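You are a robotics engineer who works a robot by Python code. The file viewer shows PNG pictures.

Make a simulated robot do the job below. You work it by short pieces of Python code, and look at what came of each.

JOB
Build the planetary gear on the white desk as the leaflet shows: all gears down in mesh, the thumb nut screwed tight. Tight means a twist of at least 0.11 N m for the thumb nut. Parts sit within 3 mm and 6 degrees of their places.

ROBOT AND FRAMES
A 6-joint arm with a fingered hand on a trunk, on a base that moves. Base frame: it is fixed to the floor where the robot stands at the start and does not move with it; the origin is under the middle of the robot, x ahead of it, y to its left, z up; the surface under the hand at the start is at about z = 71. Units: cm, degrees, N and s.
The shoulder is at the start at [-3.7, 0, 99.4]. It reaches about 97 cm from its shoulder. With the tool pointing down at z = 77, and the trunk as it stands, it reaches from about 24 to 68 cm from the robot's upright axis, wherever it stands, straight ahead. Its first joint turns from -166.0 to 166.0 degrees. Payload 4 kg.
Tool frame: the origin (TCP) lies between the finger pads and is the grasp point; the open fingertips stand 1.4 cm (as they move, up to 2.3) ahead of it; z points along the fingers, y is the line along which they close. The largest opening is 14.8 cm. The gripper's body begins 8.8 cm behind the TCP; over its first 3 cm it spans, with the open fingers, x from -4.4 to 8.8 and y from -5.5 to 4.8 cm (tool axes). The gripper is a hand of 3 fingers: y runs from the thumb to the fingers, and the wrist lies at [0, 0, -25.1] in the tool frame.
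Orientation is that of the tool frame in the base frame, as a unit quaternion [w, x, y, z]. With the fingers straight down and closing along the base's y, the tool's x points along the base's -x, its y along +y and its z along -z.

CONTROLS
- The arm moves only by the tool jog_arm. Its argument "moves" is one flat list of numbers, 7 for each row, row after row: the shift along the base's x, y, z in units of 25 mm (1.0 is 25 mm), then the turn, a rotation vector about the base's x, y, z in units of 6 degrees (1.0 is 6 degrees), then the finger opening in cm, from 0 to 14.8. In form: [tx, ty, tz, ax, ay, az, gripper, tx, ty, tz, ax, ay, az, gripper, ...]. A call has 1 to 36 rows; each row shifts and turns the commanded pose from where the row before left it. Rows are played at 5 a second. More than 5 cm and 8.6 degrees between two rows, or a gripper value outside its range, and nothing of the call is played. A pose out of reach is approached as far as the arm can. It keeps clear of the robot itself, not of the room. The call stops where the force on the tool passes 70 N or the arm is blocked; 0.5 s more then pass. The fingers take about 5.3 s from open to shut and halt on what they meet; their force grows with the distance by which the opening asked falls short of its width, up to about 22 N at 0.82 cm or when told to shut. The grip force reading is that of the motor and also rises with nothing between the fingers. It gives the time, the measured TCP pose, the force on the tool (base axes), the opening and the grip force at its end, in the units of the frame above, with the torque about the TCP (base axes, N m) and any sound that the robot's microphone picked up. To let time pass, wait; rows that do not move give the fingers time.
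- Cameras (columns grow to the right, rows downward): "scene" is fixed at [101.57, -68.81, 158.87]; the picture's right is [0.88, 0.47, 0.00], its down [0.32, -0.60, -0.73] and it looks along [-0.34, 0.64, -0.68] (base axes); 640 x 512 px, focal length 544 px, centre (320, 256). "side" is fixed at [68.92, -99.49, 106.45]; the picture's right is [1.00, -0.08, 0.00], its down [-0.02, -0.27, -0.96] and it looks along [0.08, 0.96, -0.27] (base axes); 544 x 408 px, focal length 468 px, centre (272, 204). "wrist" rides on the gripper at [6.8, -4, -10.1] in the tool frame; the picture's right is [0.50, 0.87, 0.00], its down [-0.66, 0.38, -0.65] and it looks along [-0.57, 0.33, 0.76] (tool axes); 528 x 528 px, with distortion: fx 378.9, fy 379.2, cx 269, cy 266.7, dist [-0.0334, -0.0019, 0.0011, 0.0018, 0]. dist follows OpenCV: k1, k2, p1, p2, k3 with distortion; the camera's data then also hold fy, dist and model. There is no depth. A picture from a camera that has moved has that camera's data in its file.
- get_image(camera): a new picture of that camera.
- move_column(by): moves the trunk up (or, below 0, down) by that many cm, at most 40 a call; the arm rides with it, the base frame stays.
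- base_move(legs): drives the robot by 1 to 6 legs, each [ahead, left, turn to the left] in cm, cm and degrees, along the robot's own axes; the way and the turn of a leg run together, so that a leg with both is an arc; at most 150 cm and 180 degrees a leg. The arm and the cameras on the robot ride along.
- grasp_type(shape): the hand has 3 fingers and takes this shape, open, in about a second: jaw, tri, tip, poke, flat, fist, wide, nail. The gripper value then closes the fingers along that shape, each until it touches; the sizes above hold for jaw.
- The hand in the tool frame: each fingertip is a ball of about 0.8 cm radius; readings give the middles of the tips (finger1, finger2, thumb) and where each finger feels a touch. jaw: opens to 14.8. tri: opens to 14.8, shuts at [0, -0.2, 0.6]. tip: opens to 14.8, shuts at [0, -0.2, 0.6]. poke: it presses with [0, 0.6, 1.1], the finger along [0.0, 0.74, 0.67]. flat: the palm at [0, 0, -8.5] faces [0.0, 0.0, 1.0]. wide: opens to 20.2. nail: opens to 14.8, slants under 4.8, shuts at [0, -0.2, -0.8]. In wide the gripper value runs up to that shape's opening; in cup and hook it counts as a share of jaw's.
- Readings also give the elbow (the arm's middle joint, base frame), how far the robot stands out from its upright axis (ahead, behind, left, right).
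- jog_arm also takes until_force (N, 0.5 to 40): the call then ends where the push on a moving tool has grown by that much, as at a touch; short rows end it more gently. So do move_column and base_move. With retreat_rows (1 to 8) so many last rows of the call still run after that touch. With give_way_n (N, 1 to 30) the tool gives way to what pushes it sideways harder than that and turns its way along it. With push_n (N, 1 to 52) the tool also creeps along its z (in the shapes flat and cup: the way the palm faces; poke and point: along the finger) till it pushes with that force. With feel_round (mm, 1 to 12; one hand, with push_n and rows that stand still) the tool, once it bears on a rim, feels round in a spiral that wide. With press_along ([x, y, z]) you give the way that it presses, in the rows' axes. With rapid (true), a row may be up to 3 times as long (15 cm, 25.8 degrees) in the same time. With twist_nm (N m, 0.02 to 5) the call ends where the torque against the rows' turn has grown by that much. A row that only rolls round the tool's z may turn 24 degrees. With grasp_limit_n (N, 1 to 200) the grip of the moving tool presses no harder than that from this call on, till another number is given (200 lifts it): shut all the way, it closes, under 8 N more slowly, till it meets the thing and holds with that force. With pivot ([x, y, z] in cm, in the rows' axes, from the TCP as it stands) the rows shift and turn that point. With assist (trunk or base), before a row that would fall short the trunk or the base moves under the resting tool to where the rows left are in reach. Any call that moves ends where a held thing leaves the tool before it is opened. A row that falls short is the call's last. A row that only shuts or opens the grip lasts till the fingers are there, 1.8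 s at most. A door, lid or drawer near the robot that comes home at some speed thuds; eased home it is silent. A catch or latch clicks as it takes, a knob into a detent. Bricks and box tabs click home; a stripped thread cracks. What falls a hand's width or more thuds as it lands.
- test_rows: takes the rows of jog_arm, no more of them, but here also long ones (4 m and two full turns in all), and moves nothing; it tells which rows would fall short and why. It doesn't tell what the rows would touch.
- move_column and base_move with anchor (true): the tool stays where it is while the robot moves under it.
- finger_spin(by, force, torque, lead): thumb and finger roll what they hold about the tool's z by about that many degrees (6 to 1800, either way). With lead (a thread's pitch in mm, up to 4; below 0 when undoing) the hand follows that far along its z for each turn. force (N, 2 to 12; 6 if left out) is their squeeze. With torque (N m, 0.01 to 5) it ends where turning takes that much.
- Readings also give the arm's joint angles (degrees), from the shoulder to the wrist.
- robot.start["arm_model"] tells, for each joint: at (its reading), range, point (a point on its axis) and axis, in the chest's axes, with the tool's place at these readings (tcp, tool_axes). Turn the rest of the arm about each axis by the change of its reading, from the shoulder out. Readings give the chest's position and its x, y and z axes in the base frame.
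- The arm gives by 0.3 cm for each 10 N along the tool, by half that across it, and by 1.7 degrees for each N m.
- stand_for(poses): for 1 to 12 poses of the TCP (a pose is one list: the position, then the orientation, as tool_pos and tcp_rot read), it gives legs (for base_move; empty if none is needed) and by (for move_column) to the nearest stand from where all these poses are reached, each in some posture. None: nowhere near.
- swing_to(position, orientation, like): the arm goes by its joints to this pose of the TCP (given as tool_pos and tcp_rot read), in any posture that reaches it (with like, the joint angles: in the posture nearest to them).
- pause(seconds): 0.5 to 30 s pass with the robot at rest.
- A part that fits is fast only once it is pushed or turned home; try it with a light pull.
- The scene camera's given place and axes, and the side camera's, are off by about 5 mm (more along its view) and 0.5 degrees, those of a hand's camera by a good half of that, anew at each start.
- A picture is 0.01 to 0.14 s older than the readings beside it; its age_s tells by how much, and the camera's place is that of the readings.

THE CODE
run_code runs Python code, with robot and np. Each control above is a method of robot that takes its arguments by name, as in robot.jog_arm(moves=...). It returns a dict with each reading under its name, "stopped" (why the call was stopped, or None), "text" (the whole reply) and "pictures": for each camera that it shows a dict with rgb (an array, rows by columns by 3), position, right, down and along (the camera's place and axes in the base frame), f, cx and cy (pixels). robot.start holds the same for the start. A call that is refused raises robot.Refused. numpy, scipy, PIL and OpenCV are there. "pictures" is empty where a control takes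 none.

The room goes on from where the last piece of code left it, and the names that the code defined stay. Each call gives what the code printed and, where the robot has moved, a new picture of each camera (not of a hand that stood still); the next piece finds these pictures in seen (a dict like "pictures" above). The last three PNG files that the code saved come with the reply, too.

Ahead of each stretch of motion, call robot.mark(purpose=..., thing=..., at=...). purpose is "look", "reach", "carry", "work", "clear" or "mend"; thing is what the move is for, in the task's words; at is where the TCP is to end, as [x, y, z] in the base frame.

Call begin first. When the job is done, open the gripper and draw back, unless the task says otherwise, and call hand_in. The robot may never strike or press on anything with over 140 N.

Request:
begin()

```text
The code runs in /workdir/runs/start0.
clock: 0.0
tool_pos: [34.41, -1.45, 95.56]
tcp_rot: [-0.001, -0.001, 1.0, 0.001]
wrist_force: [-1.1, 0.4, 0.9]
wrist_torque: [0.03, 0.0, 0.02]
finger_gap: 14.8
grip_force: 0.2
shape: jaw
fingertips: [[7.16, 4.03, 0.54], [-7.11, 4.12, 0.59], [0.04, -8.21, 0.67]]
joint angles: [2.5, -6.1, 0.0, 117.8, 0.6, 56.9, -92.7]
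elbow: [3.53, -0.03, 136.28]
trunk travel left (down, up): [-14.3, 17.4]
robot x, y, heading: [-0.16, 0.02, 0.2]
stands out: [42.8, 31.6, 33.5, 26.0]
chest position: [-6.67, 0.02, 99.91]
chest axes: [[0.9801, 0.0, -0.1986], [0.0, 1.0, 0.0], [0.1986, 0.0, 0.9801]]
at 0 s; pictures: scene, wrist, side
```

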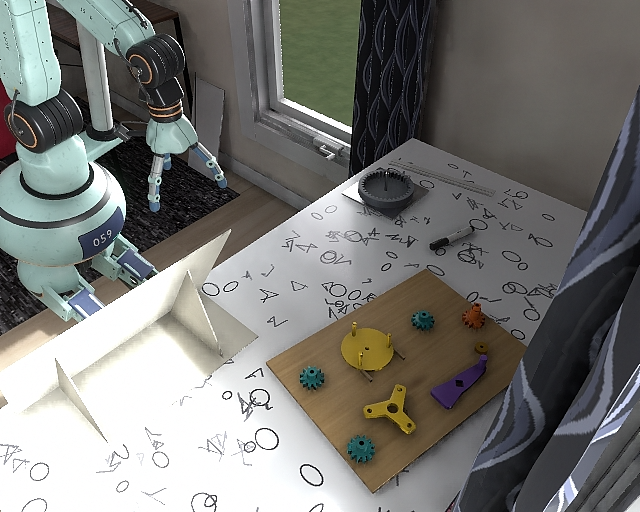

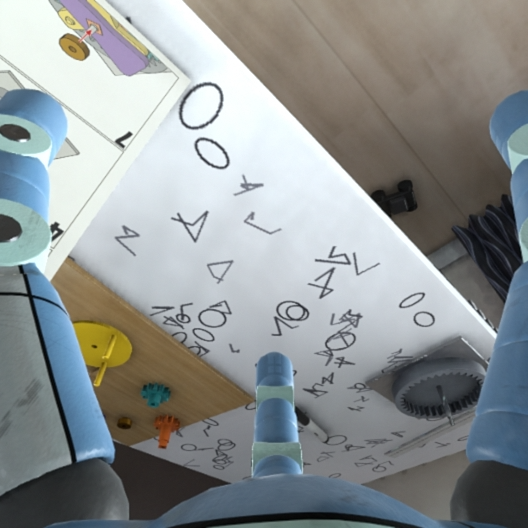

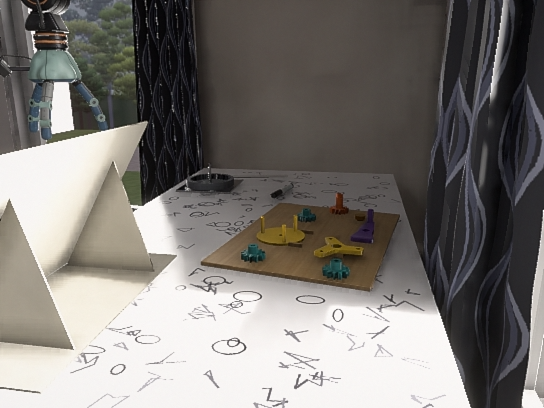

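```python
import cv2, numpy as np
from PIL import Image
print(robot.start.keys())
for k,v in robot.start.items():
    if k not in('pictures','text'): print(k,v)
P=robot.start['pictures']
for k,v in P.items():
    print(k,{a:b for a,b in v.items() if a!='rgb'})
def crop(p,box,s,name):
    im=p['rgb'] if isinstance(p,dict) else p
    x0,y0,x1,y1=box
    c=cv2.resize(np.ascontiguousarray(im[y0:y1,x0:x1]),None,fx=s,fy=s,interpolation=cv2.INTER_CUBIC)
    Image.fromarray(c).save(name)
crop(P['scene'],(260,260,540,500),4,'a.png')
crop(P['side'],(170,150,410,300),5,'b.png')
crop(P['wrist'],(0,0,264,264),4,'c.png')
```

```text
dict_keys(['stopped', 'text', 'clock', 'tool_pos', 'tcp_rot', 'wrist_force', 'wrist_torque', 'finger_gap', 'grip_force', 'shape', 'fingertips', 'joint angles', 'elbow', 'trunk travel left (down, up)', 'robot x, y, heading', 'stands out', 'chest position', 'chest axes', 'pictures', 'arm_model'])
stopped None
clock 0.0
tool_pos [34.41, -1.45, 95.56]
tcp_rot [-0.001, -0.001, 1.0, 0.001]
wrist_force [-1.1, 0.4, 0.9]
wrist_torque [0.03, 0.0, 0.02]
finger_gap 14.8
grip_force 0.2
shape jaw
fingertips [[7.16, 4.03, 0.54], [-7.11, 4.12, 0.59], [0.04, -8.21, 0.67]]
joint angles [2.5, -6.1, 0.0, 117.8, 0.6, 56.9, -92.7]
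elbow [3.53, -0.03, 136.28]
trunk travel left (down, up) [-14.3, 17.4]
robot x, y, heading [-0.16, 0.02, 0.2]
stands out [42.8, 31.6, 33.5, 26.0]
chest position [-6.67, 0.02, 99.91]
chest axes [[0.9801, 0.0, -0.1986], [0.0, 1.0, 0.0], [0.1986, 0.0, 0.9801]]
arm_model {'at': [2.46, -6.12, 0.0, 117.78, 0.58, 56.9, -92.73], 'range': [[-164.0, 164.0], [-84.0, 118.0], [0.0, 0.0], [2.0, 147.0], [-164.0, 164.0], [-115.0, 115.0], [-172.0, 172.0]], 'point': [[3.0, 0.0, -16.75], [3.0, 0.0, 0.0], [1.8, 0.05, 11.17], [2.79, 0.01, 37.63], [14.46, -0.49, 37.08], [36.28, -1.43, 28.41], [37.67, -1.43, 21.55]], 'axis': [[0.0, 0.0, -1.0], [0.043, 0.9991, 0.0], [0.0, 0.0, 0.0], [0.043, 0.9991, 0.0], [0.9285, -0.0399, -0.3691], [0.0467, 0.9989, 0.0095], [0.1986, 0.0, -0.9801]], 'slides': [False, False, False, False, False, False, False], 'tcp': [41.26, -1.43, 3.84], 'tool_axes': [[-0.9801, 0.0, -0.1986], [0.0, 1.0, 0.0], [0.1986, 0.0, -0.9801]]}
scene {'position': array([101.57, -68.81, 158.87]), 'right': array([0.8835, 0.4685, 0.    ]), 'down': array([ 0.3208, -0.605 , -0.7288]), 'along': array([-0.3414,  0.6439, -0.6848]), 'f': 544.3, 'cx': 320.0, 'cy': 256.0, 'age_s': 0.086}
wrist {'position': array([ 27.67,  -5.39, 105.6 ]), 'right': array([-4.994e-01,  8.663e-01, -1.000e-04]), 'down': array([0.6558, 0.3781, 0.6535]), 'along': array([ 0.5662,  0.3262, -0.757 ]), 'f': 378.9, 'cx': 269.0, 'cy': 266.7, 'fy': 379.2, 'dist': array([-0.0334, -0.0019,  0.0011,  0.0018,  0.    ]), 'model': 'radial', 'age_s': 0.088}
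side {'position': array([ 68.92, -99.49, 106.45]), 'right': array([ 0.9967, -0.0815,  0.    ]), 'down': array([-0.022 , -0.2691, -0.9629]), 'along': array([ 0.0784,  0.9597, -0.27  ]), 'f': 467.5, 'cx': 272.0, 'cy': 204.0, 'age_s': 0.084}
at 0 s; pictures: a.png, b.png, c.png
```

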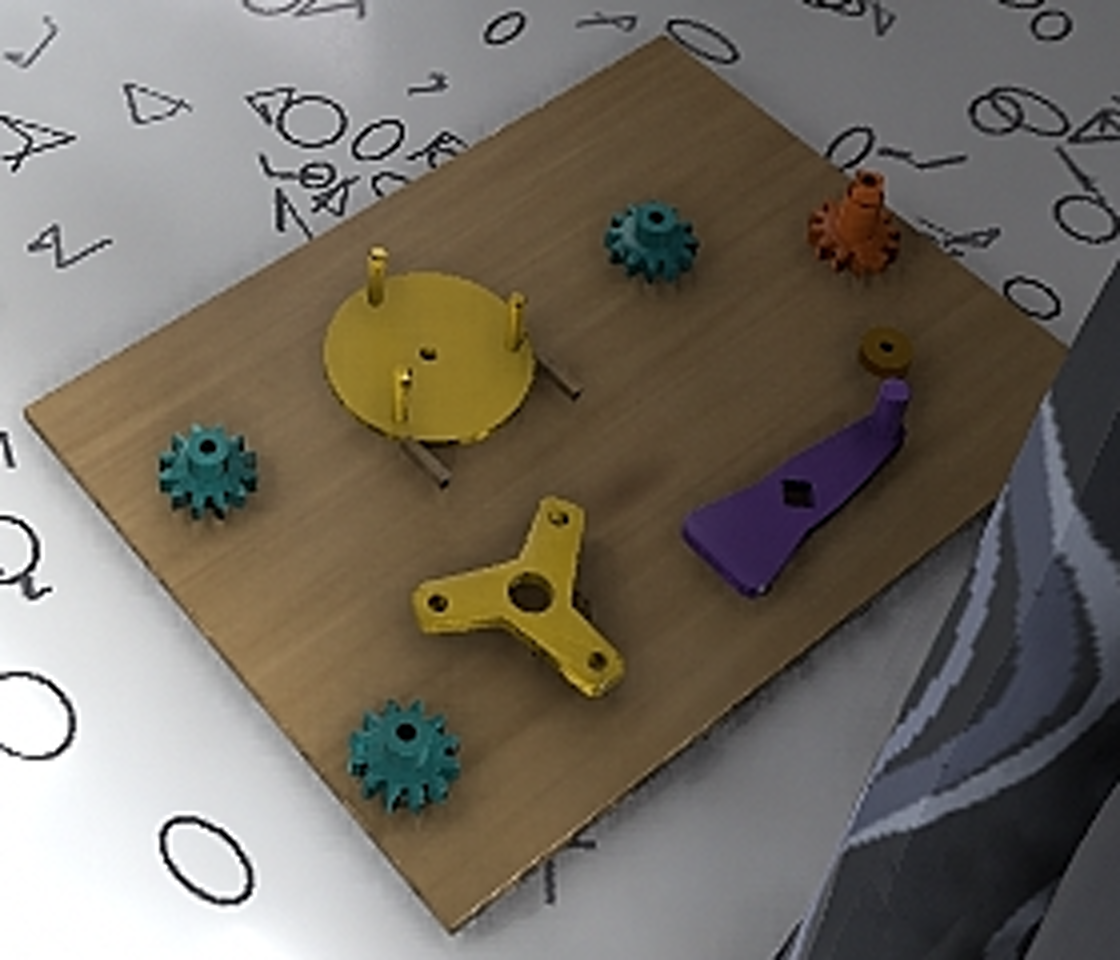

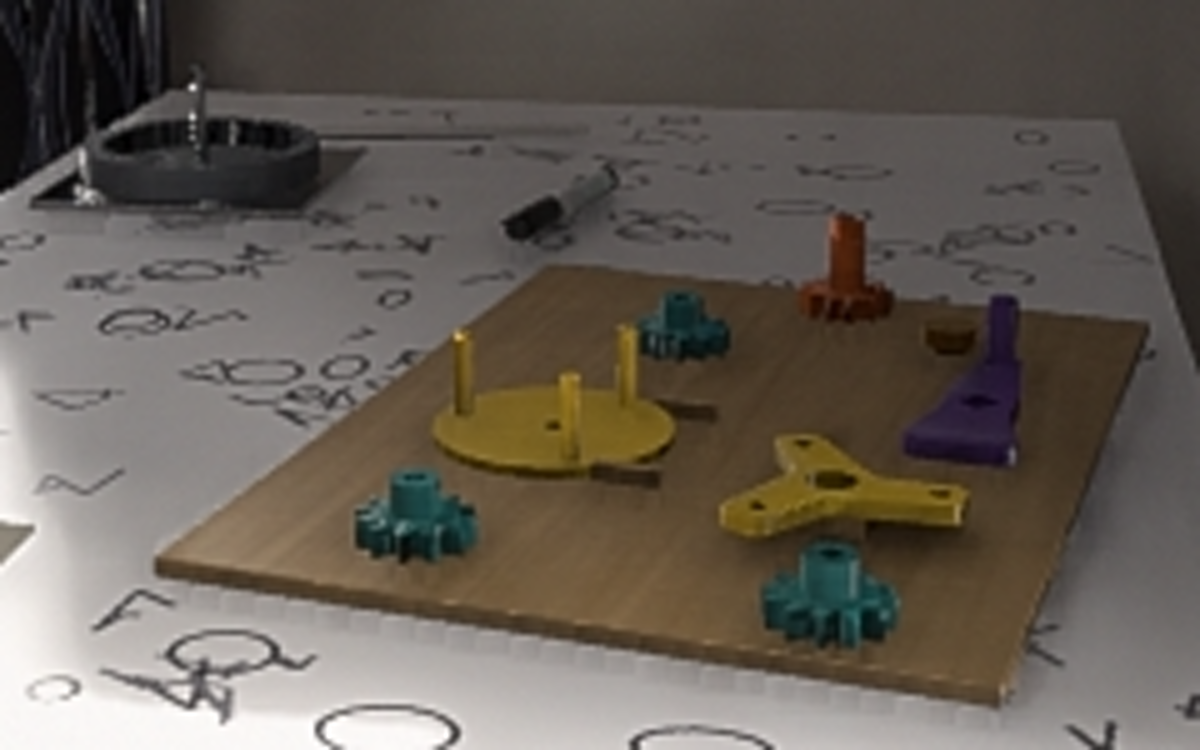

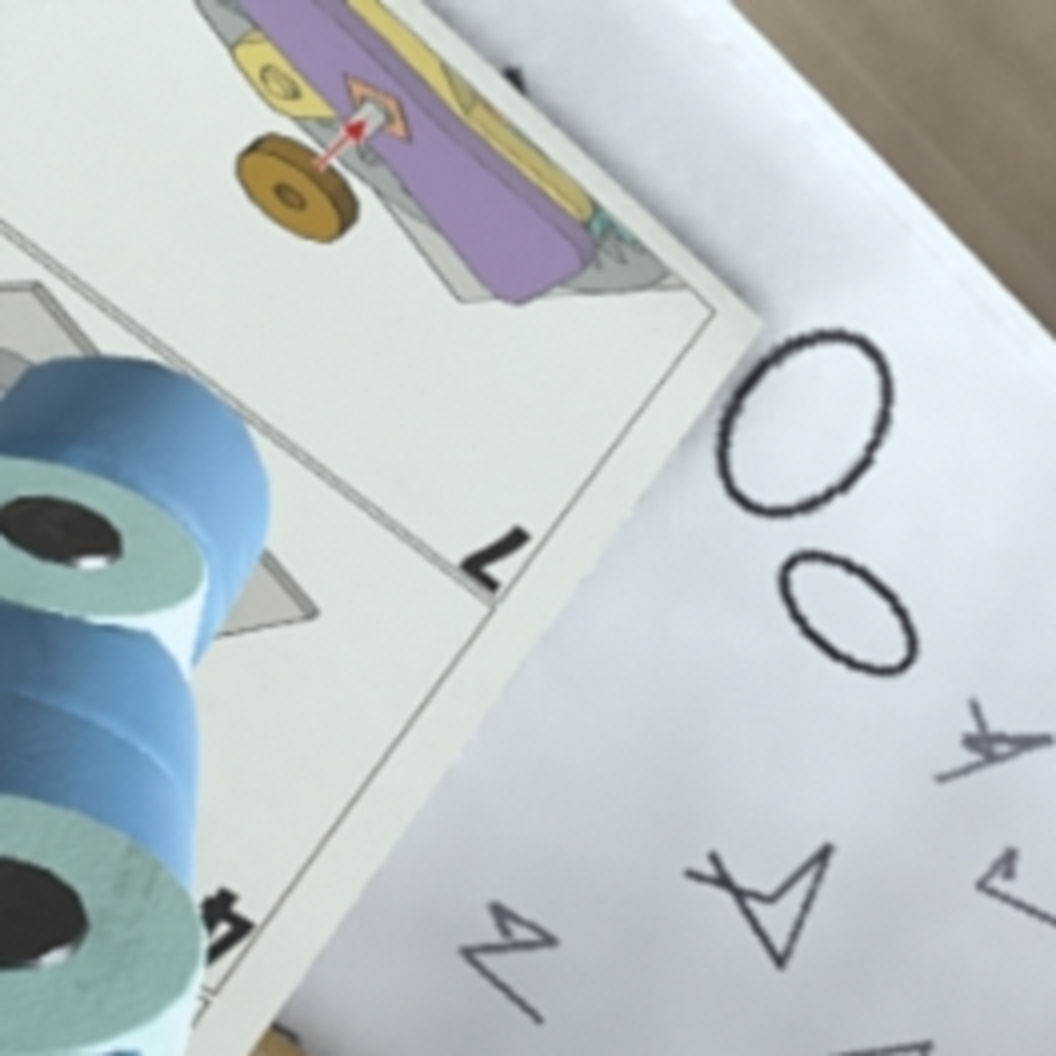

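```python
from scipy.spatial.transform import Rotation as Rot
from scipy.optimize import least_squares
np.set_printoptions(precision=2,suppress=True,linewidth=150)
def camR(p): return np.array([p['right'],p['down'],p['along']],float)
def Kmat(p): return np.array([[p['f'],0,p['cx']],[0,p.get('fy',p['f']),p['cy']],[0,0,1]],float)
def ray(p,uv):
    d=p.get('dist',np.zeros(5))
    x=cv2.undistortPoints(np.array([[uv]],float),Kmat(p),np.array(d,float))[0,0]
    v=camR(p).T@np.array([x[0],x[1],1.]); return np.array(p['position'],float),v/np.linalg.norm(v)
def proj(p,X):
    X=np.atleast_2d(np.array(X,float)); c=(X-p['position'])@camR(p).T
    d=p.get('dist',np.zeros(5))
    x=c[:,0]/c[:,2]; y=c[:,1]/c[:,2]; r2=x*x+y*y
    k=1+d[0]*r2+d[1]*r2*r2
    xd=x*k+2*d[2]*x*y+d[3]*(r2+2*x*x); yd=y*k+d[2]*(r2+2*y*y)+2*d[3]*x*y
    return np.c_[xd*p['f']+p['cx'],yd*p.get('fy',p['f'])+p['cy']]
def onz(p,uv,z):
    o,v=ray(p,uv); return o+v*(z-o[2])/v[2]
def tri(*obs):
    A=np.zeros((3,3));b=np.zeros(3)
    for p,uv in obs:
        o,v=ray(p,uv);M=np.eye(3)-np.outer(v,v);A+=M;b+=M@o
    X=np.linalg.solve(A,b)
    return X,[np.round(proj(p,X)[0]-uv,1) for p,uv in obs]
S0,D0,W0=P['scene'],P['side'],P['wrist']
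sa=lambda x,y:(260+(x+.5)/4-.5,260+(y+.5)/4-.5)
sb=lambda x,y:(170+(x+.5)/5-.5,150+(y+.5)/5-.5)
pts={'pl1':((207,445),(415,476)),'pl2':((655,216),(682,295)),'pl3':((406,732),(829,551)),'sun':((869,180),(846,216)),
'nut':((886,347),(950,324)),'crankhole':((798,492),(978,400)),'knob':((895,388),(1003,298)),'spider':((531,592),(835,480)),
'carrier':((428,353),(553,425)),'pinA':((379,253),(461,332)),'pinB':((518,298),(626,326)),'pinC':((403,375),(569,375)),
'bc1':((25,411),(157,561)),'bc2':((453,930),(1002,686)),'bc3':((665,38),(548,265))}
for k,(a,b) in pts.items(): print(k,*tri((S0,sa(*a)),(D0,sb(*b))))
print('leaf top',*tri((S0,(231,229)),(D0,(148,121))))
print('leaf base',*tri((S0,(258,337)),(D0,(177,255))))
print('shaft top',*tri((S0,(386.5,169)),(D0,sb(196,66))))
print(onz(W0,(191,81),71), onz(S0,(0,408),90))
crop(S0,(330,140,450,240),8,'a.png')
crop(W0,(350,320,500,470),6,'b.png')
crop(W0,(60,300,220,460),6,'c.png')
```

```text
pl1 [ 72.43 -17.99  75.49] [array([-1.9, -2.1]), array([2.5, 1.2])]
pl2 [85.85  4.52 75.66] [array([-1.7, -1.8]), array([1.9, 0.9])]
pl3 [ 86.32 -26.41  75.47] [array([-2.3, -3. ]), array([3.2, 1.4])]
sun [94.79  9.78 77.94] [array([-2. , -2.1]), array([2.1, 0.9])]
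nut [98.33  3.01 74.4 ] [array([-1.8, -2.1]), array([2. , 0.9])]
crankhole [97.04 -6.57 73.93] [array([-1.9, -2.3]), array([2.3, 0.9])]
knob [99.46 -1.23 76.89] [array([-1.8, -2. ]), array([2. , 0.8])]
spider [ 88.36 -17.58  74.71] [array([-1.8, -2.3]), array([2.3, 1. ])]
carrier [78.68 -7.01 73.46] [array([-1.8, -2. ]), array([2.2, 1.1])]
pinA [74.98 -5.22 77.07] [array([-2.1, -2.1]), array([2.4, 1.2])]
pinB [82.05 -4.57 76.99] [array([-1.9, -2.1]), array([2.2, 1.1])]
pinC [ 78.99 -11.19  76.99] [array([-2.3, -2.5]), array([2.8, 1.3])]
bc1 [ 62.85 -18.72  72.72] [array([-1.9, -1.8]), array([2.4, 1.2])]
bc2 [ 91.   -31.77  72.81] [array([-2.4, -3.5]), array([3.7, 1.6])]
bc3 [81.15 19.7  72.96] [array([-2., -2.]), array([2.1, 1. ])]
leaf top [ 53.86 -12.45  97.85] [array([-1.8, -1.4]), array([2. , 1.2])]
leaf base [ 57.96 -14.    72.32] [array([-1.9, -1.8]), array([2.5, 1.2])]
shaft top [61.51 42.48 79.81] [array([-1.2, -1.1]), array([1.2, 0.7])]
[38.72 -6.74 71.  ] [ 41.78 -53.34  90.  ]
at 0 s; pictures: a.png, b.png, c.png
```

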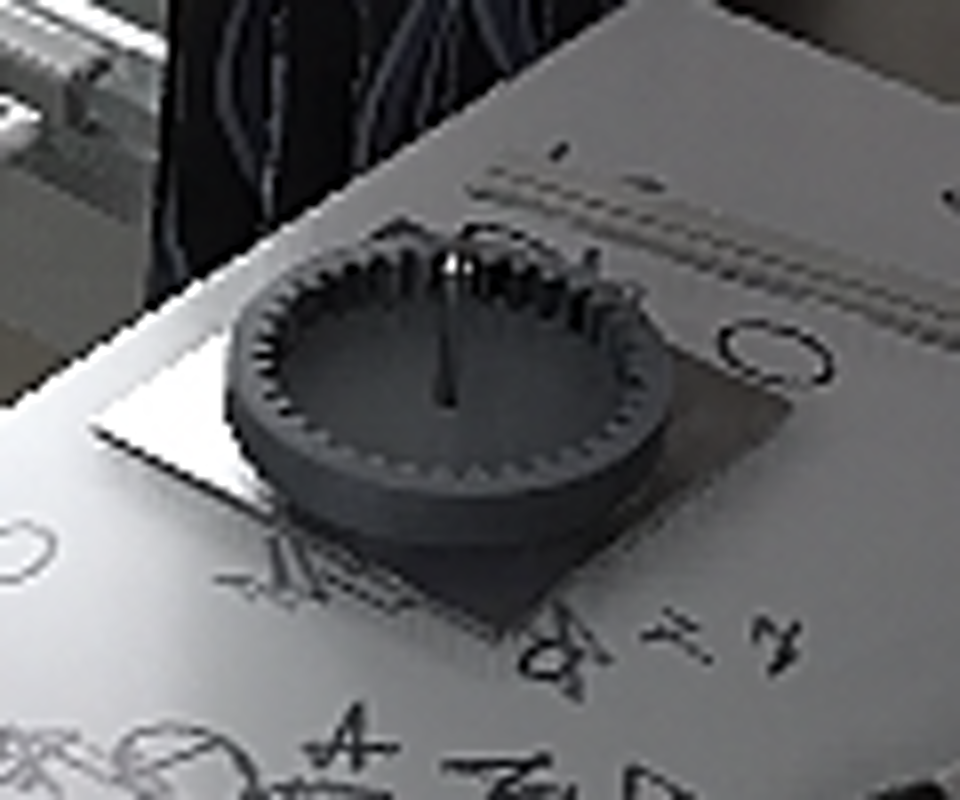

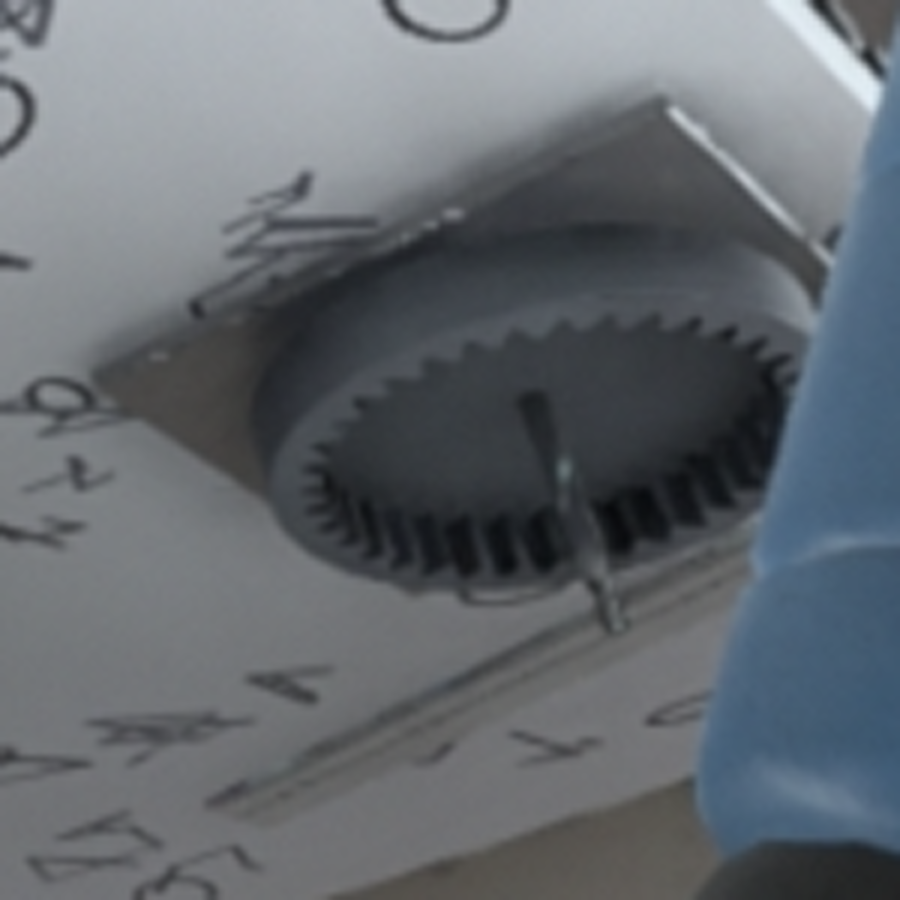

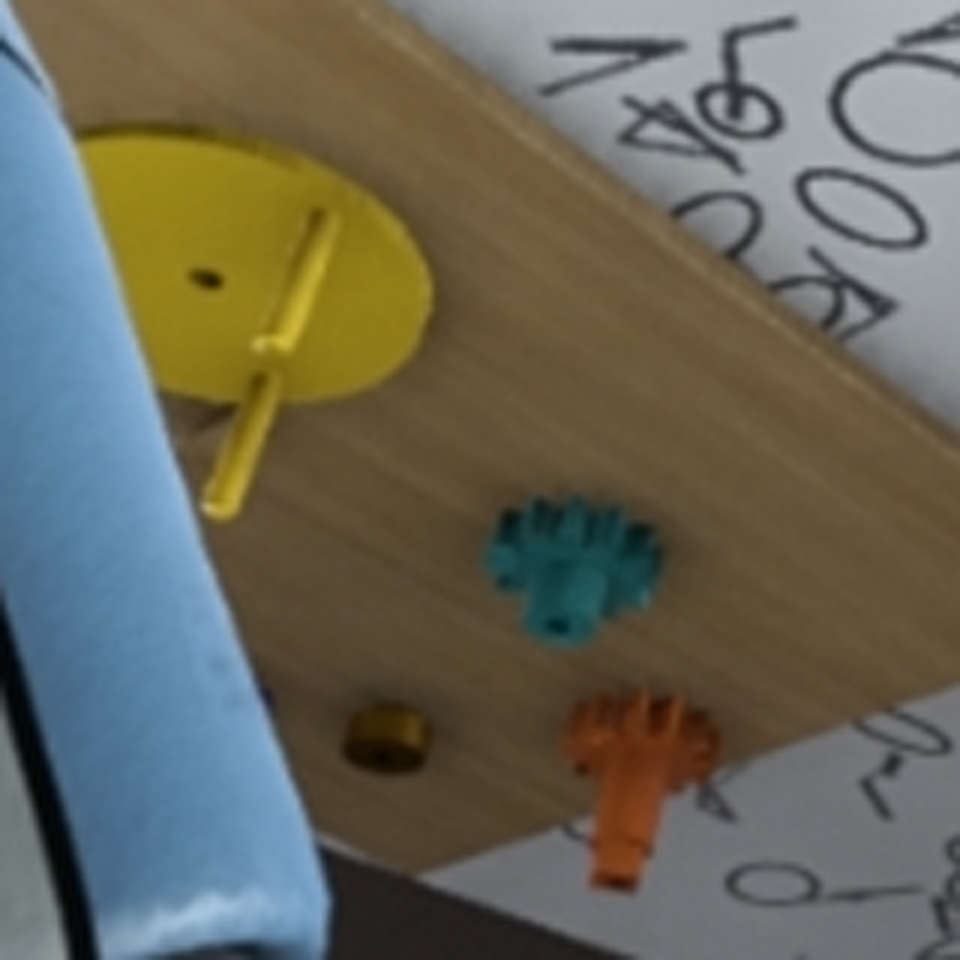

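```python
for uv in [(183,0),(340,168),(497,338)]: print('W',onz(W0,uv,71))
for uv in [(414,139),(300,212),(235,254),(585,211)]: print('S',onz(S0,uv,71))
def quat(R):
    q=Rot.from_matrix(R).as_quat(); return [q[3],q[0],q[1],q[2]]
def Rq(q): return Rot.from_quat([q[1],q[2],q[3],q[0]]).as_matrix()
R0=np.diag([-1.,1,-1])
def Rz(a): return Rot.from_euler('z',a,degrees=True).as_matrix()
def Rd(yaw): return Rz(yaw)@R0
parts={'house':(61.5,42.5,76),'houseup':(61.5,42.5,88),'carrier':(78.7,-7,74),'pl1':(72.4,-18,75),'pl2':(85.9,4.5,75),'pl3':(86.3,-26.4,75),'sun':(94.8,9.8,76),'nut':(98.3,3,73),'crank':(97,-6.6,73),'spider':(88.4,-17.6,74)}
for k,v in parts.items():
    r=robot.stand_for(poses=[list(v)+quat(Rd(-25))]); print(k,r['text'])
r=robot.stand_for(poses=[list(v)+quat(Rd(-25)) for v in parts.values()]); print(r)
crop(S0,(0,0,260,360),3,'a.png')
```

```text
W [33.6  -9.56 71.  ]
W [38.9   9.16 71.  ]
W [48.82 45.14 71.  ]
S [58.68 73.42 71.  ]
S [45.44 26.04 71.  ]
S [39.67  5.   71.  ]
S [110.32  60.91  71.  ]
house legs: [[15.0, 15.0, 0.0]]
by: 0.0
houseup legs: [[22.5, 7.5, 0.0]]
by: 0.0
carrier legs: [[30.0, 7.5, 0.0]]
by: 0.0
pl1 legs: [[22.5, 0.0, 0.0]]
by: 0.0
pl2 legs: [[30.0, 0.0, 0.0]]
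by: -10.0
pl3 legs: [[30.0, -15.0, 0.0], [0.0, 0.0, -15.0]]
by: -10.0
sun legs: [[37.5, 15.0, 0.0]]
by: -10.0
nut legs: [[37.5, 15.0, 0.0]]
by: -10.0
crank legs: [[37.5, 15.0, 0.0]]
by: -10.0
spider legs: [[30.0, -7.5, 0.0]]
by: -10.0
{'stopped': None, 'text': 'legs: [[37.5, 15.0, 0.0]]\nby: -10.0', 'legs': [[37.5, 15.0, 0.0]], 'by': -10.0, 'pictures': {}}
at 0 s; pictures: scene, wrist, side, a.png
```

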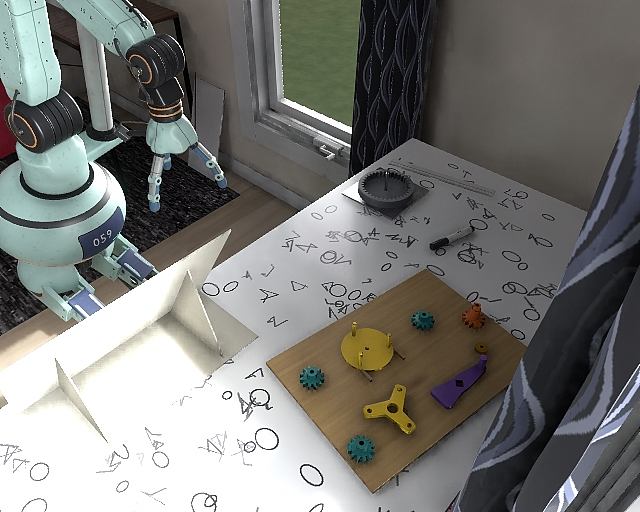

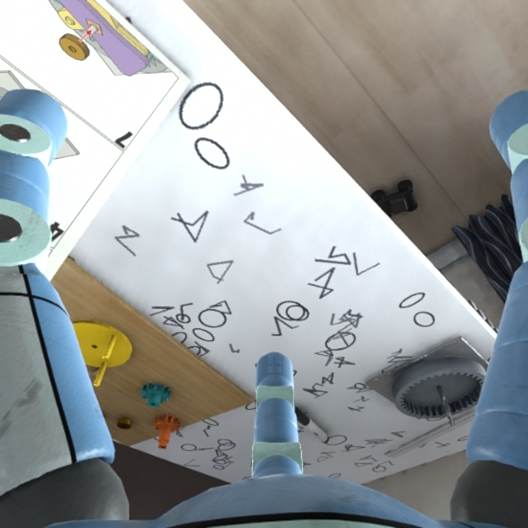

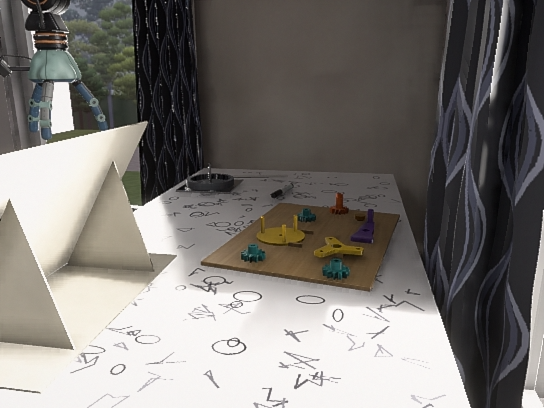

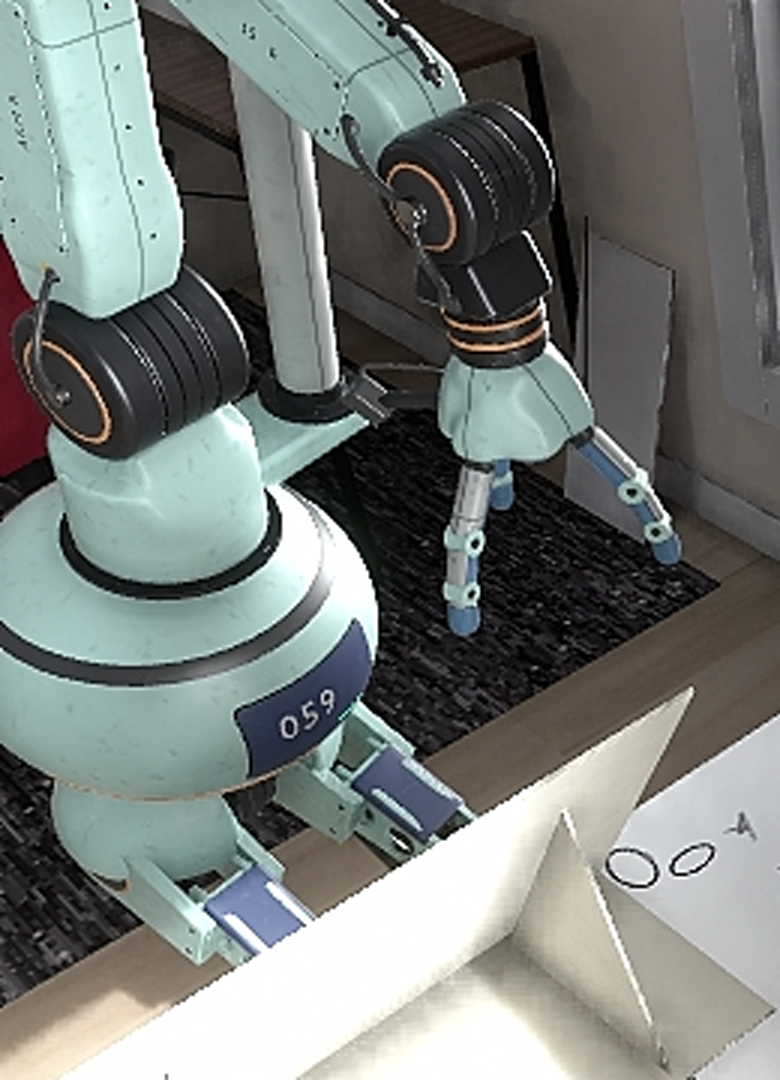

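```python
import pickle
last=robot.start
LOG=[]   # (name, reading, pictures)
def pose(r=None):
    r=r or last
    return np.array(r['tool_pos'],float),Rq(r['tcp_rot'])
def brief(r):
    for k in r:
        if k not in('text','pictures','elbow','chest axes','stands out','trunk travel left (down, up)'): print(' ',k,':',r[k])
def path_rows(p0,R0_,g0,wps,vmax=4.0,wmax=7.5,blend=True,nmin=2):
    """wps: list of (pos,R,gap). smooth rows through way points"""
    ps=[np.array(p0,float)]+[np.array(w[0],float) for w in wps]
    Rs=[R0_]+[w[1] for w in wps]; gs=[g0]+[w[2] for w in wps]
    rv=[Rot.from_matrix(Rs[i+1]@Rs[i].T).as_rotvec() for i in range(len(wps))]
    L=np.array([max(np.linalg.norm(ps[i+1]-ps[i])/vmax,np.degrees(np.linalg.norm(rv[i]))/wmax,1e-3) for i in range(len(wps))])
    T=np.r_[0,np.cumsum(L)]
    n=max(nmin,int(np.ceil(T[-1])))
    while True:
        w=np.minimum(1,np.minimum(np.arange(1,n+1),np.arange(n,0,-1))/2.5)
        if w.sum()>=T[-1]: break
        n+=1
    s=np.cumsum(w)/w.sum()*T[-1]
    def at(t):
        t=min(max(t,0),T[-1]); i=min(np.searchsorted(T,t,side='right')-1,len(L)-1); f=(t-T[i])/L[i]
        return ps[i]+f*(ps[i+1]-ps[i]),Rot.from_rotvec(rv[i]*f).as_matrix()@Rs[i],gs[i]+f*(gs[i+1]-gs[i])
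    rows=[];pp,Rp=ps[0],Rs[0]
    for t in s:
        p,R,g=at(t)
        if blend:
            h=min(0.7,t,T[-1]-t)
            if h>1e-6: p=np.mean([at(t+d)[0] for d in np.linspace(-h,h,7)],0)
        rows.append(list((p-pp)/2.5)+list(np.degrees(Rot.from_matrix(R@Rp.T).as_rotvec())/6)+[float(np.clip(g,0,14.8))])
        pp,Rp=p,R
    return rows
G=14.8
def play(rows,**kw):
    global last,G
    for i in range(0,len(rows),36):
        ch=rows[i:i+36]
        last=robot.jog_arm(moves=[float(x) for r in ch for x in r],**kw); G=ch[-1][6]
        if last['stopped']: print('STOPPED',last['stopped']);break
    return last
def test(rows):
    return robot.test_rows(moves=[float(x) for r in rows for x in r])['text']
def snap(name,cams=('wrist','scene','side')):
    d={}
    for c in cams:
        r=robot.get_image(camera=c); d[c]=r['pictures'][c]
    PIC[name]=d; PIC[name]['r']={k:v for k,v in last.items() if k!='pictures'}
    return d
PIC={'start':dict(P,r={k:v for k,v in robot.start.items() if k!='pictures'})}
U=np.array([0.963,-0.269,0]);V=np.array([0.269,0.963,0]);Z=np.array([0,0,1.])
CAM_T=np.array([6.8,-4,-10.1])
p0,Rr=pose()
Rc_t=camR(W0)@Rr; tc_t=Rr.T@(W0['position']-p0); print(Rc_t,tc_t)
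def fake_cam(p,R):
    M=Rc_t@R.T
    return dict(W0,position=p+R@tc_t,right=M[0],down=M[1],along=M[2])
Rl=Rot.from_rotvec(-V*np.radians(15)).as_matrix()@Rd(-48)
pl=U*30+V*(-16.5)+Z*103.5
cs=[U*39.1+V*3.5+Z*71,U*55.3+V*3+Z*97.5,U*55.3+V*-40+Z*97.5,U*39.1+V*-40+Z*71]
print(pl,proj(fake_cam(pl,Rl),cs))
rows=path_rows(p0,Rr,14.8,[(pl,Rl,14.8)])
print(len(rows),test(rows))
print(onz(S0,(219,355),71.3)@V,onz(S0,(108,442),71.3)@V,onz(S0,(258,337),71.3)@V)
```

```text
[[ 0.5   0.87  0.  ]
 [-0.66  0.38 -0.65]
 [-0.57  0.32  0.76]] [  6.77  -3.91 -10.03]
[ 24.45 -23.96 103.5 ] [[466.55  40.94]
 [481.43 348.92]
 [ 48.08 359.07]
 [ 50.11  62.72]]
9 would fall short: row 8, 9 (row 8: the arm would meet the robot's body; short by 2.6 cm and 5.0 degrees; the last pose is in reach with the trunk moved by 5.0 cm; with assist the robot looks for a place from which the rows are in reach)
fingertips at the last pose, as now bent (base frame): [[23.1, -16.0, 101.9], [32.2, -26.5, 105.0], [18.7, -29.5, 101.8]]
-5.713132792543625 -30.469932190350324 2.5568765884174236
at 0 s; pictures: scene, wrist, side
```

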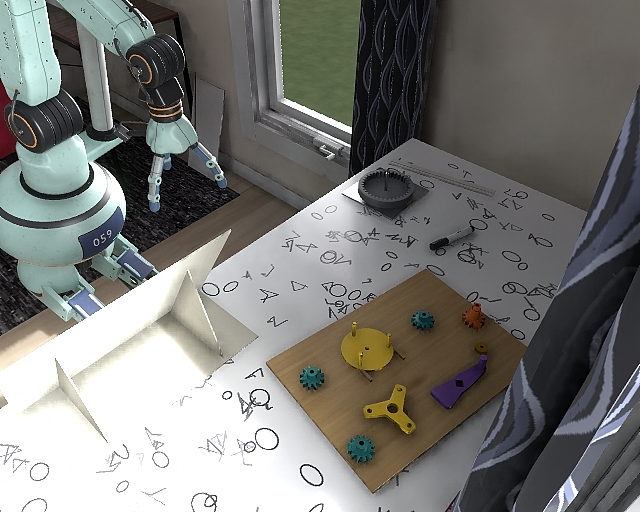

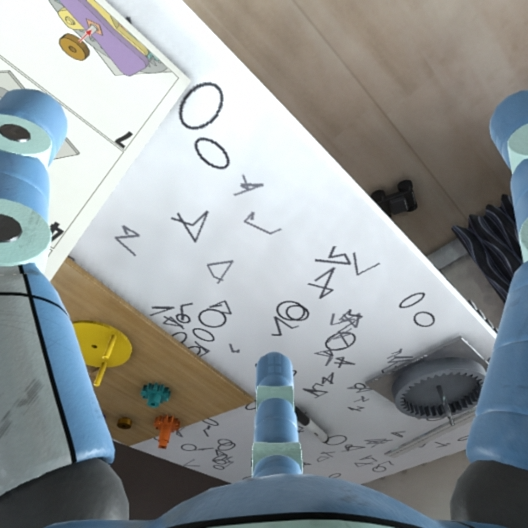

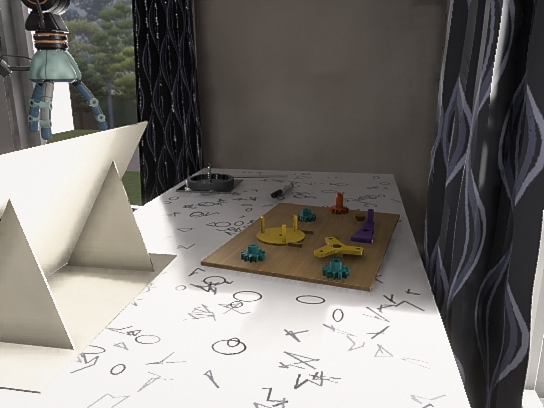

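```python
Rl=Rot.from_rotvec(-V*np.radians(6)).as_matrix()@Rd(-47)
pl=U*33+V*(-17.5)+Z*105
cs=[U*39.1+V*3.5+Z*71,U*55.3+V*3+Z*97.5,U*55.3+V*-39+Z*97.5,U*39.1+V*-39+Z*71]
print(pl,proj(fake_cam(pl,Rl),cs))
rows=path_rows(p0,Rr,14.8,[(pl,Rl,14.8)])
t=test(rows);print(len(rows),t)
if 'fall short' not in t:
    robot.mark(purpose='look',thing='leaflet',at=[float(x) for x in pl])
    play(rows); brief(last); d=snap('leaf')
    crop(d['wrist']['rgb'][::-1,::-1],(0,0,528,528),2.5,'a.png')
```

```text
[ 27.07 -25.73 105.  ] [[466.44  65.34]
 [504.04 364.04]
 [ 44.4  369.76]
 [ 76.17  77.12]]
9 every row is in reach
fingertips at the last pose, as now bent (base frame): [[25.5, -17.7, 104.0], [35.1, -28.1, 105.3], [21.3, -31.3, 104.0]]
  stopped : None
  clock : 2.3
  tool_pos : [27.21, -25.71, 104.95]
  tcp_rot : [0.052, 0.4, 0.915, 0.007]
  wrist_force : [-0.2, 0.7, 0.2]
  wrist_torque : [0.03, 0.04, -0.02]
  finger_gap : 14.8
  grip_force : 0.0
  shape : jaw
  fingertips : [[7.16, 4.03, 0.54], [-7.11, 4.12, 0.59], [0.04, -8.21, 0.67]]
  joint angles : [48.8, -8.1, 0.0, 107.7, 12.7, 68.1, -94.9]
  joints allow a turn about the tool's z of : [260.0, -70.0]
  robot x, y, heading : [-0.16, 0.02, 0.2]
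  chest position : [-6.66, 0.03, 99.91]
at 2 s; pictures: scene, wrist, side, a.png
```

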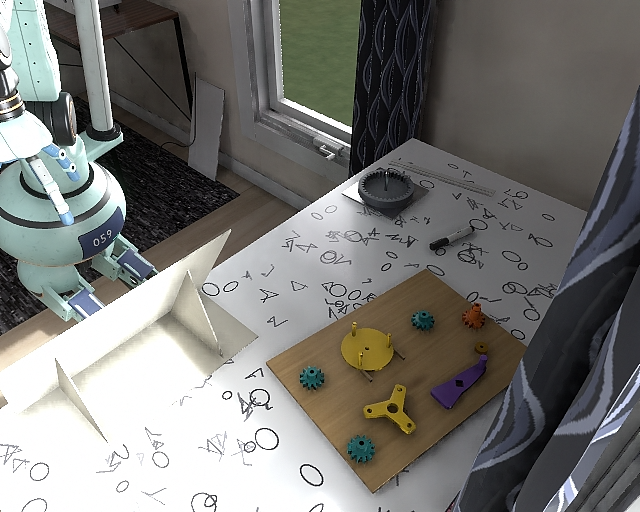

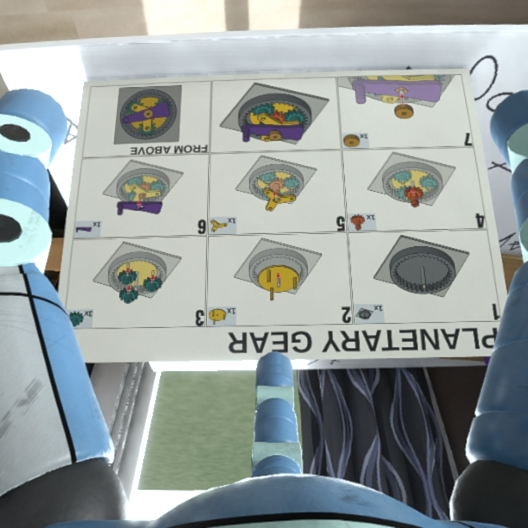

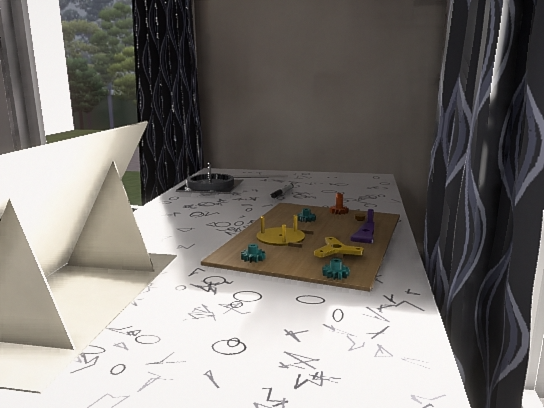

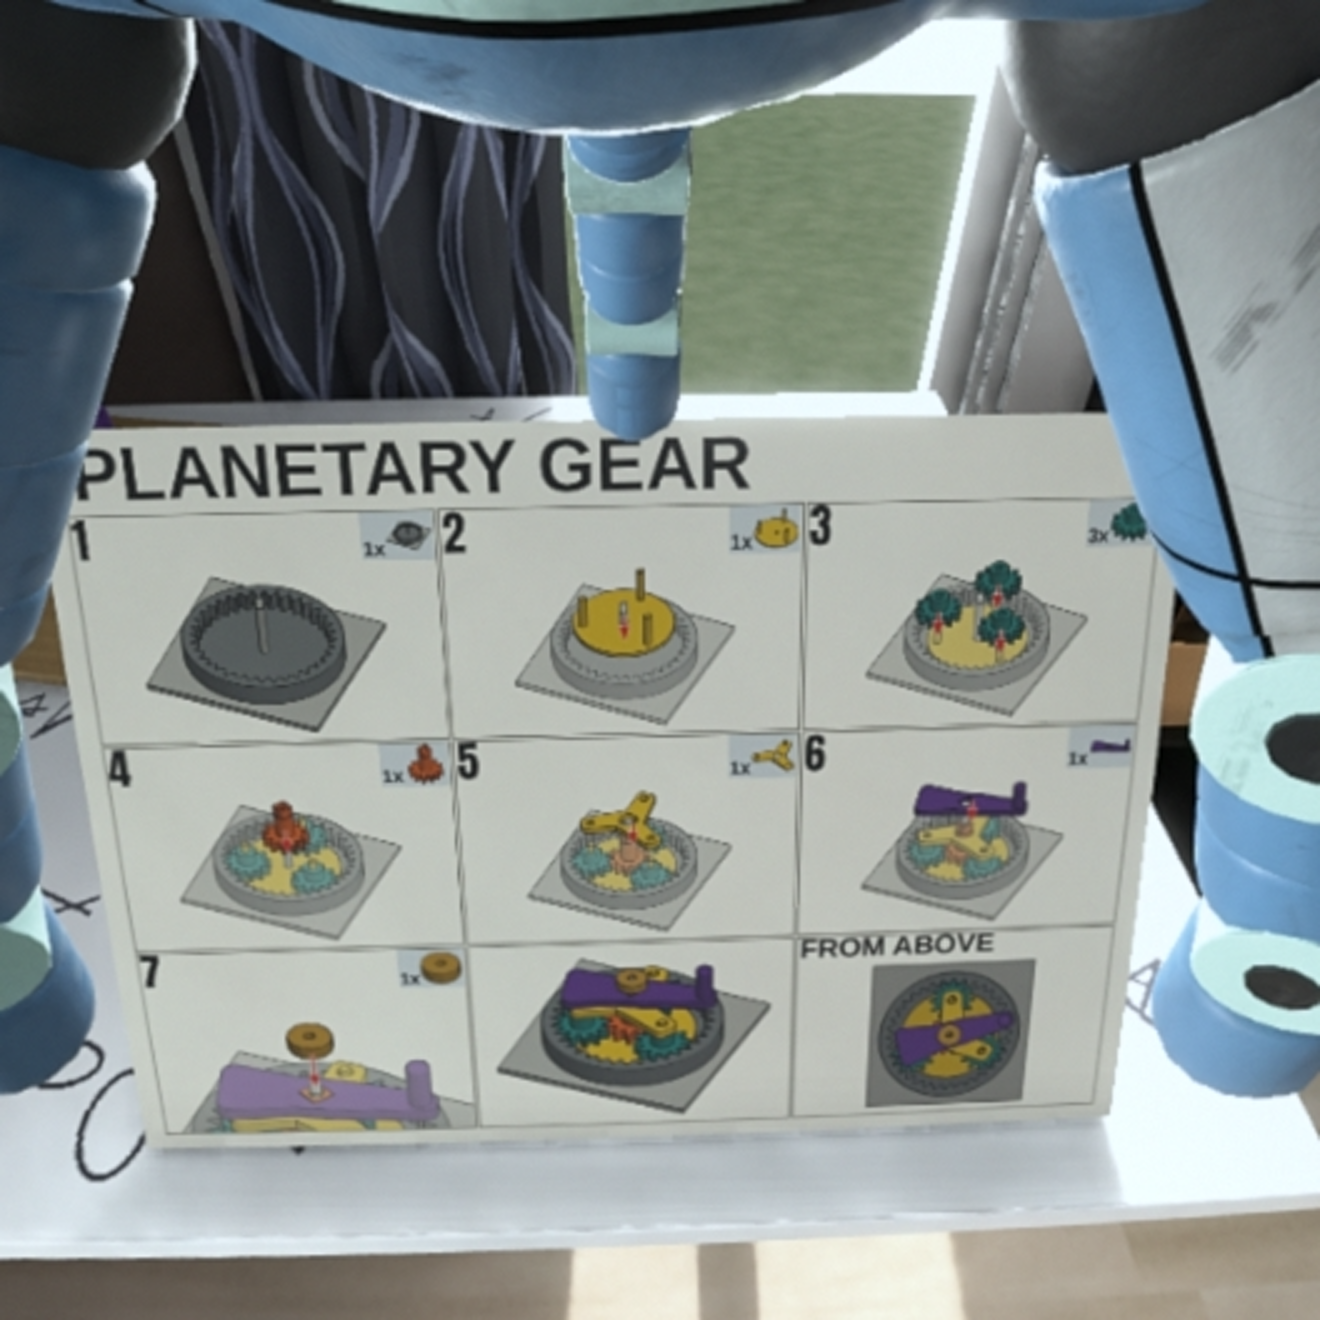

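```python
def stack(cam,n=6):
    ims=[robot.get_image(camera=cam)['pictures'][cam] for i in range(n)]
    p=dict(ims[0]); p['rgbf']=np.mean([i['rgb'].astype(np.float32) for i in ims],0); p['rgb']=p['rgbf'].round().astype(np.uint8); return p
w=stack('wrist',8)
im=w['rgb'][::-1,::-1]
crop(im,(180,370,450,455),6,'a.png')
crop(im,(180,200,465,380),5,'b.png')
crop(im,(30,200,200,460),5,'c.png')
print(robot.get_image(camera='wrist')['text'])
```

```text
taken
at 2 s; pictures: a.png, b.png, c.png
```

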